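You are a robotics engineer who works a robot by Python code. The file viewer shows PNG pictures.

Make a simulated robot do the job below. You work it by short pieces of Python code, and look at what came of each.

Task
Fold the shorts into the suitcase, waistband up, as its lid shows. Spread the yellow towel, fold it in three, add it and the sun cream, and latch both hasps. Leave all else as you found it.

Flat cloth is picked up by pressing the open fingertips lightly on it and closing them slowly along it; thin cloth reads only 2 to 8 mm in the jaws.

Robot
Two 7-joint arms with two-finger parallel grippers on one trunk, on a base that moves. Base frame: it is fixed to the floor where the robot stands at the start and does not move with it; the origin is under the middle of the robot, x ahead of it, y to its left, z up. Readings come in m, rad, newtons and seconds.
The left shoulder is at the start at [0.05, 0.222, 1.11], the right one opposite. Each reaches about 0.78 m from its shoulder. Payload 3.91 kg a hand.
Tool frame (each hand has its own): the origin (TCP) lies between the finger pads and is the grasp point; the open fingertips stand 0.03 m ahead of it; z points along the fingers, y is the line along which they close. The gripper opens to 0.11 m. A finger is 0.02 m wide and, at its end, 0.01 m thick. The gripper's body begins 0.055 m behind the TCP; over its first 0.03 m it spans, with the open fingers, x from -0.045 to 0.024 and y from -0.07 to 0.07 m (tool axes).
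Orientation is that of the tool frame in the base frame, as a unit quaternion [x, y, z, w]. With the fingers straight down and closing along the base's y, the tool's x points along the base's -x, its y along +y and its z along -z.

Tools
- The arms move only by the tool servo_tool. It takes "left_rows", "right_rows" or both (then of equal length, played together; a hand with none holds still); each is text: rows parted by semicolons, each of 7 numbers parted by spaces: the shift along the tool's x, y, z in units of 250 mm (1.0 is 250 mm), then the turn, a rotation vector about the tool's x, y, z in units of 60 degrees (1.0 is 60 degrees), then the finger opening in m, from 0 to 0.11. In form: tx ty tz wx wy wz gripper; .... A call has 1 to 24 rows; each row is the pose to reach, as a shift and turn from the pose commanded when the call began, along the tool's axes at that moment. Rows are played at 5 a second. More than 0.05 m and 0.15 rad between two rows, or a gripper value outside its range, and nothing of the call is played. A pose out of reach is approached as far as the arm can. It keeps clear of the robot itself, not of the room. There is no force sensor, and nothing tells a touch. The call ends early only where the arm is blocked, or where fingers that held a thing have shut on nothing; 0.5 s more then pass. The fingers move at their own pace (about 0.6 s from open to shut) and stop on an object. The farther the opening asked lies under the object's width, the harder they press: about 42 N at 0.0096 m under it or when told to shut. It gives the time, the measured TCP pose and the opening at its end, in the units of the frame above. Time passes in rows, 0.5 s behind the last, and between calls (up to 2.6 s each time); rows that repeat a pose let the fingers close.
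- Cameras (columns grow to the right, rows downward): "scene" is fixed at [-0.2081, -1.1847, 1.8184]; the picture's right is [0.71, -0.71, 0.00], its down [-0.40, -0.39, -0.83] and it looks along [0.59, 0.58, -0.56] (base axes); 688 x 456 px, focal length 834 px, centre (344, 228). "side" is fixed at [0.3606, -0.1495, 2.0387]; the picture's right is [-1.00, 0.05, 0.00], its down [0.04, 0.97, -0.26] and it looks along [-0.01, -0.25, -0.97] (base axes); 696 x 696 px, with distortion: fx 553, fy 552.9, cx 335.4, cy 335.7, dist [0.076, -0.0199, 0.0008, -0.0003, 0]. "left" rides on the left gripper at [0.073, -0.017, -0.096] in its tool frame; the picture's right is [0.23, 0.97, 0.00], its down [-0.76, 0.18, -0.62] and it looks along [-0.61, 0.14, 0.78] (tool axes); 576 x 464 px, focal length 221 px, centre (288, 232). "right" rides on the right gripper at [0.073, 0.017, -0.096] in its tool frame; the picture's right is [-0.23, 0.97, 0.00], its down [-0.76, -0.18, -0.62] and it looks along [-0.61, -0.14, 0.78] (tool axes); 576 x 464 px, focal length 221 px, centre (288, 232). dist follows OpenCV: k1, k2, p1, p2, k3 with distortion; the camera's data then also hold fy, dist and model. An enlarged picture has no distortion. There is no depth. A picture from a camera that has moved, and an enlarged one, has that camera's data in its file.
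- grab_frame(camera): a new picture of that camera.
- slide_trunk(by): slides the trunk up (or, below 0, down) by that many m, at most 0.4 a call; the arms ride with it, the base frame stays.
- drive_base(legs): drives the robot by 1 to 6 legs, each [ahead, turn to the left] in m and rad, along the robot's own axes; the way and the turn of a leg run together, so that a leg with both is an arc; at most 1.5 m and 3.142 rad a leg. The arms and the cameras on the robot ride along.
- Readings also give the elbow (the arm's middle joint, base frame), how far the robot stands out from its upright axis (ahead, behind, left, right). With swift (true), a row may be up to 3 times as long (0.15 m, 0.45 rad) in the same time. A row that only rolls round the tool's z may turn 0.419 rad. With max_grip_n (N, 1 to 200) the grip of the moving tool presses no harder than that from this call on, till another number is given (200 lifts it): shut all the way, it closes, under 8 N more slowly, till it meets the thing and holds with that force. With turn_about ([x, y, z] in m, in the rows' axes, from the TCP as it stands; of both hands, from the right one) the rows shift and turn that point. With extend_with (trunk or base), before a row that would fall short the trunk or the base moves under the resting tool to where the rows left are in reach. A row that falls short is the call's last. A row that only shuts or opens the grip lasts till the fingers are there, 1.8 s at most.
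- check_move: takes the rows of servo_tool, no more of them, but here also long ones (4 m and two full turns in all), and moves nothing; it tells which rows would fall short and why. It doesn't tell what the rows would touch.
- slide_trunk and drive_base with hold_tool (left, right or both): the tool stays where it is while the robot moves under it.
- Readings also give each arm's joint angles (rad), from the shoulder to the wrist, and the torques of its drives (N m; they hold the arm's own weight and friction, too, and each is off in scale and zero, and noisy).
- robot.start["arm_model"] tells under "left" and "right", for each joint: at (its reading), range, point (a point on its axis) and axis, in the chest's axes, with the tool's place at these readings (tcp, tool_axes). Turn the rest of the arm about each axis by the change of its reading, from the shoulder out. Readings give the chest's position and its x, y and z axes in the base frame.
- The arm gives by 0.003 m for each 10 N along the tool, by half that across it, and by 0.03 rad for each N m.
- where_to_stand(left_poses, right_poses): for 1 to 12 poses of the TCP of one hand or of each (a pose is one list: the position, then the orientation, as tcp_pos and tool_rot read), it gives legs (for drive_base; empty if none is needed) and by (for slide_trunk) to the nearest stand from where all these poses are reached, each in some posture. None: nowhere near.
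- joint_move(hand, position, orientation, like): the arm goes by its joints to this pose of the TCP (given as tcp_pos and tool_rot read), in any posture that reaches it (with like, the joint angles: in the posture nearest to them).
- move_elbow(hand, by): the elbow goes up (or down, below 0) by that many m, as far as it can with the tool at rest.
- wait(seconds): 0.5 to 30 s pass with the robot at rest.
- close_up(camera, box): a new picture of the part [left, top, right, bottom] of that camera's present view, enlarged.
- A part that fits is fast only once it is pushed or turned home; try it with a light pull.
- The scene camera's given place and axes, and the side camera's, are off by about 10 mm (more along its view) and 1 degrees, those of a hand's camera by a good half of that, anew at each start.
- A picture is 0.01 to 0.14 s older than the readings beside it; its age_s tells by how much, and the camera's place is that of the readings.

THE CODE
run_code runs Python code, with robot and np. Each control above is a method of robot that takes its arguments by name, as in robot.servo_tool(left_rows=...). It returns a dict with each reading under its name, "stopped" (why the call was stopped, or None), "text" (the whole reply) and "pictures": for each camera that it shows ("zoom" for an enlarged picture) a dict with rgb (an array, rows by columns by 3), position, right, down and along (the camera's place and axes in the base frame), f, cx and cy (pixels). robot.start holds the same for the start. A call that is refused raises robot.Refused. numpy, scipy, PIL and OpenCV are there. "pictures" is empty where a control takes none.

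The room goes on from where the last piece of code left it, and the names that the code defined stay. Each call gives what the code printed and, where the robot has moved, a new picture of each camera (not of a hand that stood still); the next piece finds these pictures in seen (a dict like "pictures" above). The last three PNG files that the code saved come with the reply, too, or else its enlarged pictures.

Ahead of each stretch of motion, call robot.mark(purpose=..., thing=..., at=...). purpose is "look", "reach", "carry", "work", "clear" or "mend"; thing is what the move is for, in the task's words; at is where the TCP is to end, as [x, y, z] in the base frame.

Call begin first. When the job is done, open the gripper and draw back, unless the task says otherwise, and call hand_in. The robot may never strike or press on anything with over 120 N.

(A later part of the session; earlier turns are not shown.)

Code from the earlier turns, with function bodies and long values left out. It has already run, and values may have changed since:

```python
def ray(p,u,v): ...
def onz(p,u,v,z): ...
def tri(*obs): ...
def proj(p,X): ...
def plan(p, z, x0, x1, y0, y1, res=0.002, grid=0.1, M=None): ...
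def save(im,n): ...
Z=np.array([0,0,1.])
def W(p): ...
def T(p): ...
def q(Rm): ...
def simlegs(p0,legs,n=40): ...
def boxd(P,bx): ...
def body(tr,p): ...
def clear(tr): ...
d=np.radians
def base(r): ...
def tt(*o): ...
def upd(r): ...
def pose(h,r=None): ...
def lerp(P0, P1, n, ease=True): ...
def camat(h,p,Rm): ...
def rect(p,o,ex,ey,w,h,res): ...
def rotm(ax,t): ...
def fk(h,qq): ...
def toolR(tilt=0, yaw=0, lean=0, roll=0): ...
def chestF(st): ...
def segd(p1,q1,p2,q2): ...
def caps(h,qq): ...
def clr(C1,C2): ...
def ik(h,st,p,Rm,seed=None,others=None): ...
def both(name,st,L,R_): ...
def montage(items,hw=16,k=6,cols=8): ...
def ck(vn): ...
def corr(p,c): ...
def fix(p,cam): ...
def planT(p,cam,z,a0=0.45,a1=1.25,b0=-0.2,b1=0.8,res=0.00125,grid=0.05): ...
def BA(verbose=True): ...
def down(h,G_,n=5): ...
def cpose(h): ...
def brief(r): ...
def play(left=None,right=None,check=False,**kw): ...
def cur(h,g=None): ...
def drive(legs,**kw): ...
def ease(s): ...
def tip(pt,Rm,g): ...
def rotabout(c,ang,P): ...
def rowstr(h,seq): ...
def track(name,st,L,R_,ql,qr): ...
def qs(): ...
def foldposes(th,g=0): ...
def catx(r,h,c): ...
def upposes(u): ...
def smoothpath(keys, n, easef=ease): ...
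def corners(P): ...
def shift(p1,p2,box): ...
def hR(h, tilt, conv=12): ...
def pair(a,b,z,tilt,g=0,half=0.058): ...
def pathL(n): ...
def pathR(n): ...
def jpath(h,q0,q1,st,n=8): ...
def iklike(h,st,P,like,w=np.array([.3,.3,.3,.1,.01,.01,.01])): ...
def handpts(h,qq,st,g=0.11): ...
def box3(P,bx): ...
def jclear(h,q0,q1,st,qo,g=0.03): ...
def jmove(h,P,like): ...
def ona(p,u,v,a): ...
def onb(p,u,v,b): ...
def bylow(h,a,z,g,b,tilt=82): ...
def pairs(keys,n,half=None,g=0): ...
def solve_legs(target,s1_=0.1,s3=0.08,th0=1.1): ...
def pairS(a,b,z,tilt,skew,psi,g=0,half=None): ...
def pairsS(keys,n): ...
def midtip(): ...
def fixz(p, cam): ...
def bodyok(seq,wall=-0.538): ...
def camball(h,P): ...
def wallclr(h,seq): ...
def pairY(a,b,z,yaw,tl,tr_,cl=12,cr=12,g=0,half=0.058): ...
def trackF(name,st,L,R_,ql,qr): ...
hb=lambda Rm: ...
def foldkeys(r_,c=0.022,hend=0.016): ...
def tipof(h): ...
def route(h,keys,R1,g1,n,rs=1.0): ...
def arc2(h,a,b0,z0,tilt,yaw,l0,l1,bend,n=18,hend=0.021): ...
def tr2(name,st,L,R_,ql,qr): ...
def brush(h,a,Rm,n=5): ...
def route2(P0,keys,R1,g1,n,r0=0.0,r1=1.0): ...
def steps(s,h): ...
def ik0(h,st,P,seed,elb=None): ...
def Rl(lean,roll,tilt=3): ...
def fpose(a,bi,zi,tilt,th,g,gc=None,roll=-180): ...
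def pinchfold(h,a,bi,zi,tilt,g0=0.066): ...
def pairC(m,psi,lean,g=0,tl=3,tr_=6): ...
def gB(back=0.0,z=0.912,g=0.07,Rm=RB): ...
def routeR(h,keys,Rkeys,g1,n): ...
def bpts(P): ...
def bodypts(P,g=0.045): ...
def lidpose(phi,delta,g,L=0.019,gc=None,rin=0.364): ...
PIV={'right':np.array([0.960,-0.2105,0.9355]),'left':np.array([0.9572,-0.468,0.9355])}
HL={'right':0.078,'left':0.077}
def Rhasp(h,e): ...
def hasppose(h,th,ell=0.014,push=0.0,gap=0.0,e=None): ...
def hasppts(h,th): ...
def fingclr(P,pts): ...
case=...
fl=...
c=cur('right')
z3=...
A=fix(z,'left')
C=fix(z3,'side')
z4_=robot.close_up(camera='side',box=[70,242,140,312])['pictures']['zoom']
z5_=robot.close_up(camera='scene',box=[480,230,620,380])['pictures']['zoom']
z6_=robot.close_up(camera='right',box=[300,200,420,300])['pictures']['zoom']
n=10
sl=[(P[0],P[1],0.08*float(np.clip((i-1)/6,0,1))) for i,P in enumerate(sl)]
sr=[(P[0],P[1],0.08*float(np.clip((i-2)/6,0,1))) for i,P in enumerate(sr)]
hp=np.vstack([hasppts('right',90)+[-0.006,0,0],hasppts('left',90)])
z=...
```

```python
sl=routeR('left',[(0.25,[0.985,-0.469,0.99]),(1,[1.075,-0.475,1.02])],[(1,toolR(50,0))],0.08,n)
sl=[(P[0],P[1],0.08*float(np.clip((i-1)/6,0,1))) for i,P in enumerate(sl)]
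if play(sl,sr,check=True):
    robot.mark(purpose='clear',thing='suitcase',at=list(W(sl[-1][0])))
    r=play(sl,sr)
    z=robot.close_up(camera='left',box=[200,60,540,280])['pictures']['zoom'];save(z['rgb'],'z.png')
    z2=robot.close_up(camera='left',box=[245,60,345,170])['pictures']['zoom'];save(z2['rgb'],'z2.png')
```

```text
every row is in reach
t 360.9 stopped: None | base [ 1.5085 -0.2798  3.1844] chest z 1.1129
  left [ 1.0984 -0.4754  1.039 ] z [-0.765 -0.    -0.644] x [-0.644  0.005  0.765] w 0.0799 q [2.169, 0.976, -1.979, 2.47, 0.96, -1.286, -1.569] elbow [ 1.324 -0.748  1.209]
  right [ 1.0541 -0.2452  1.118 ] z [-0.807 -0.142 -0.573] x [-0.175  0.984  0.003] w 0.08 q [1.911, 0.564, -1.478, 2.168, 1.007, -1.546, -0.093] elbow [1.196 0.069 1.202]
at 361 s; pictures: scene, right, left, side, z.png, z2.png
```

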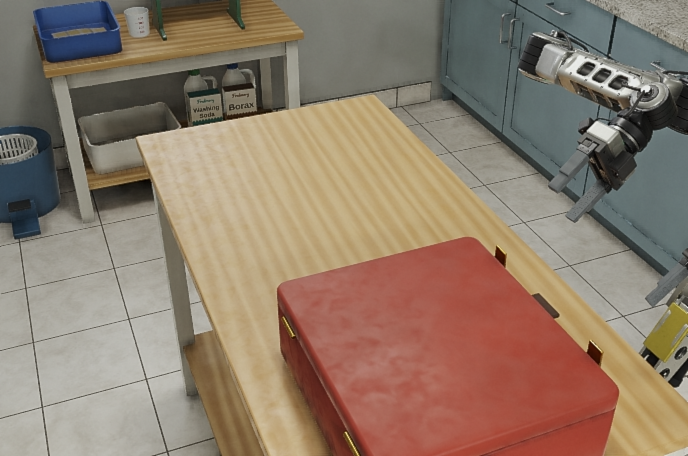

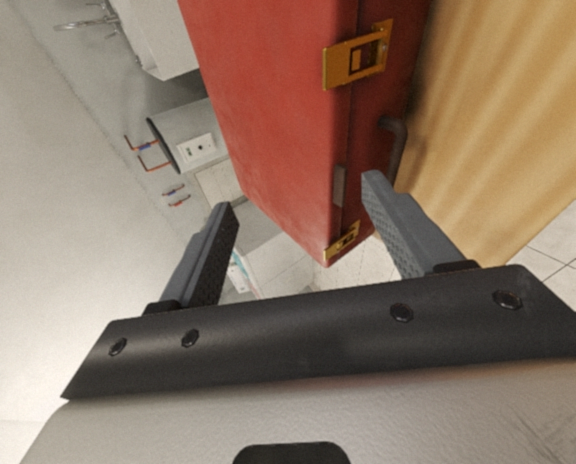

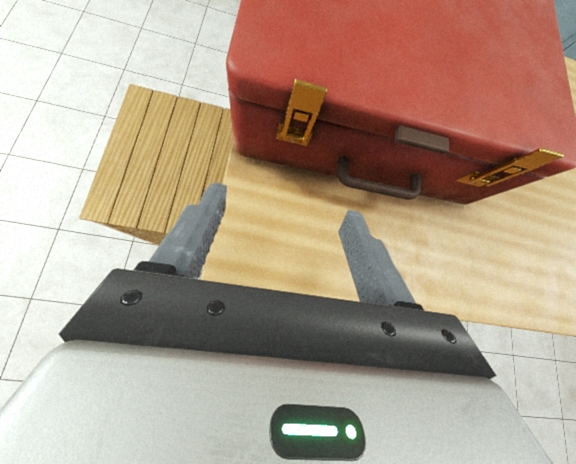

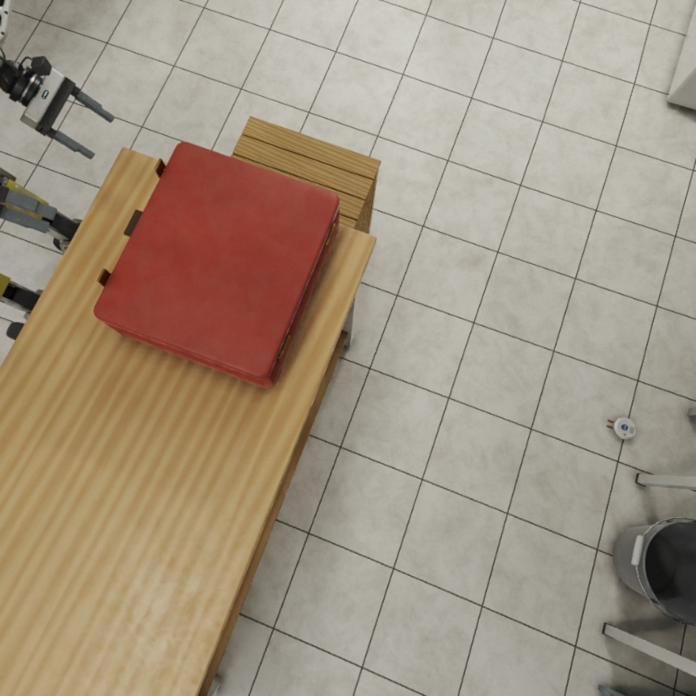

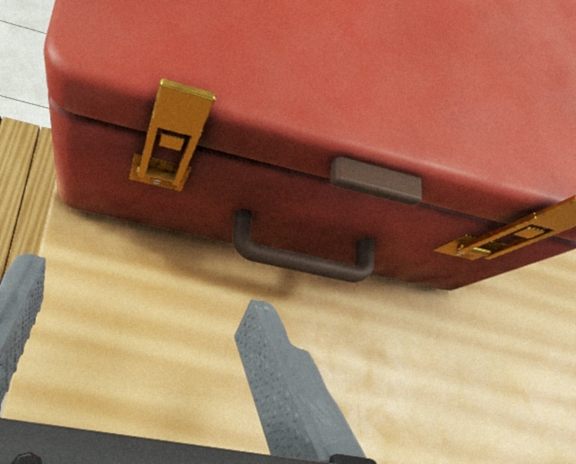

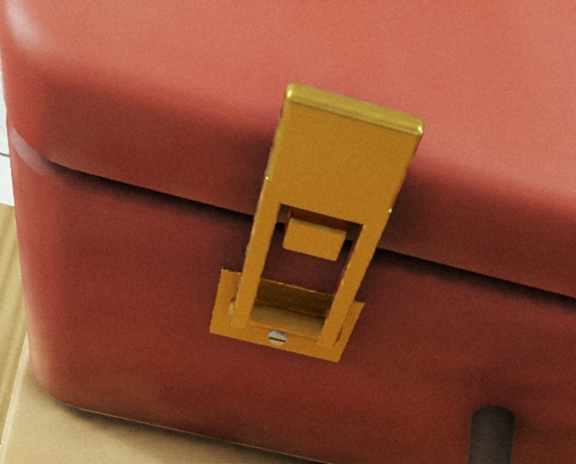

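```python
p0=robot.start['pictures']
save(np.vstack([np.hstack([p0['scene']['rgb'],seen['scene']['rgb']])]),'a.png')
save(np.hstack([p0['side']['rgb'],seen['side']['rgb']]),'b.png')
C=fix(robot.close_up(camera='side',box=[130,140,200,210])['pictures']['zoom'],'side');save(C['rgb'],'c.png')
```

```text
at 361 s; pictures: a.png, b.png, c.png
```

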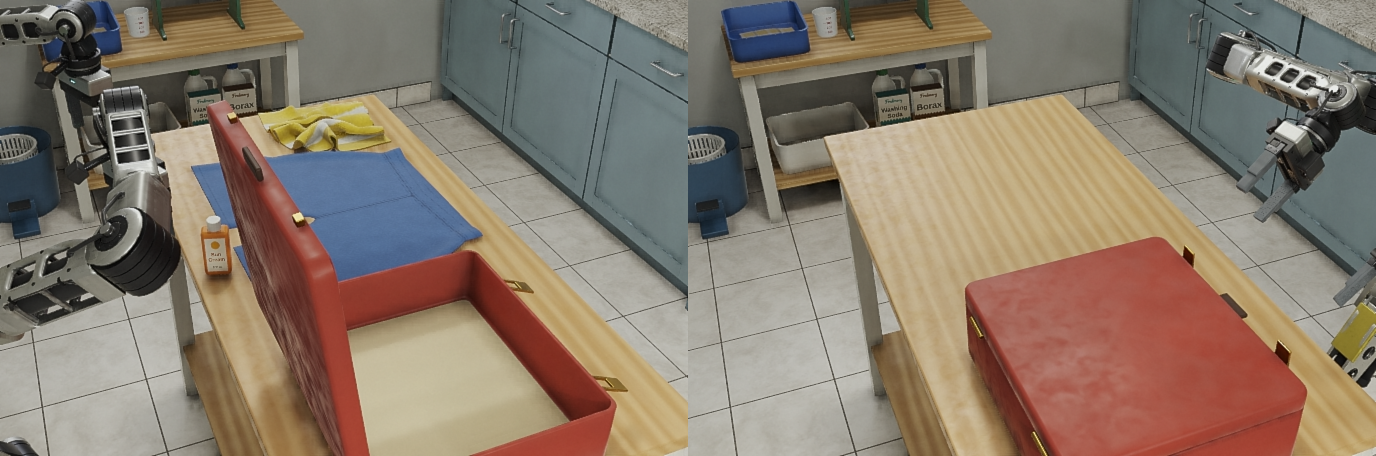

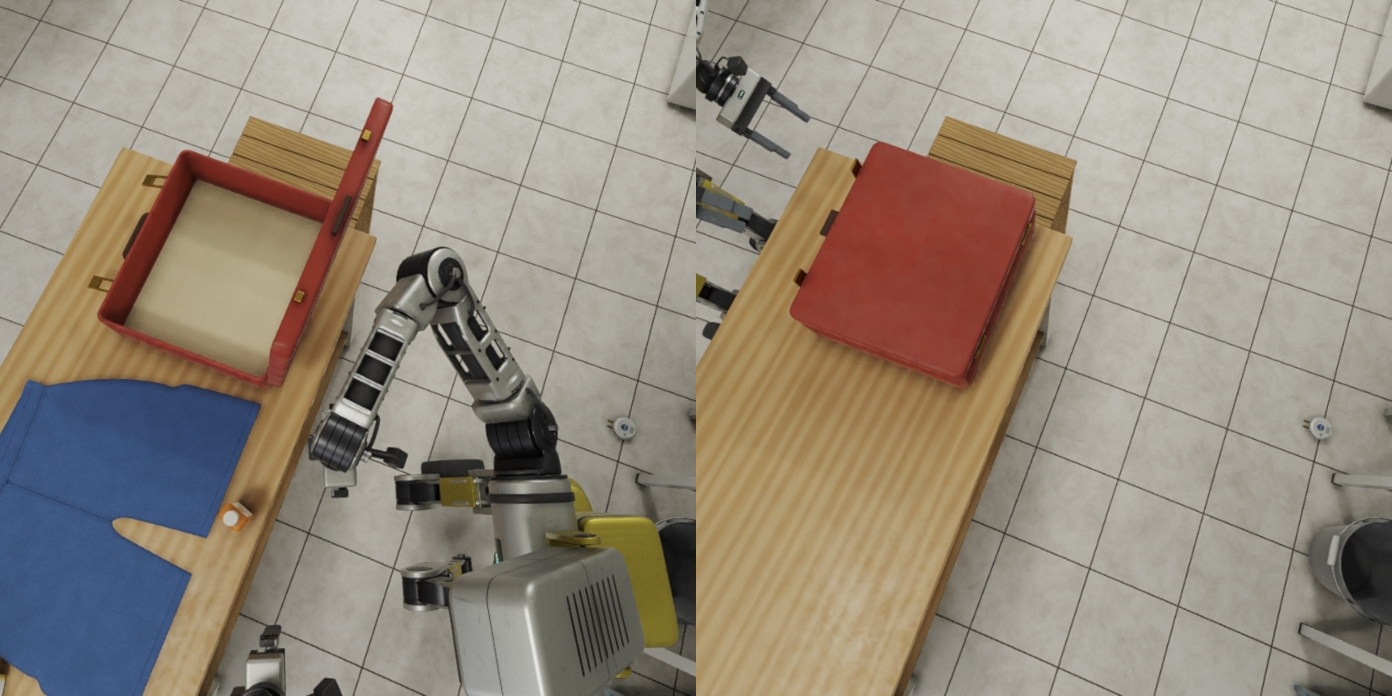

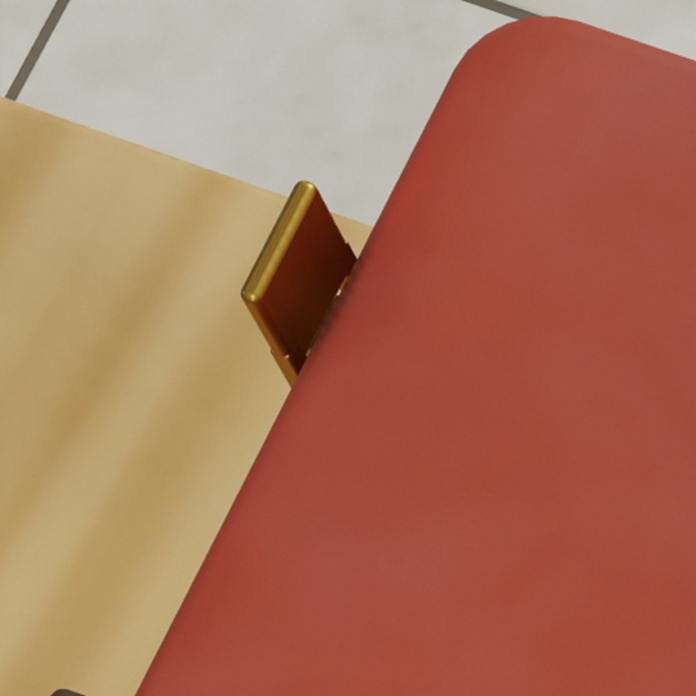

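Request:
hand_in()

```text
Handed in.
```

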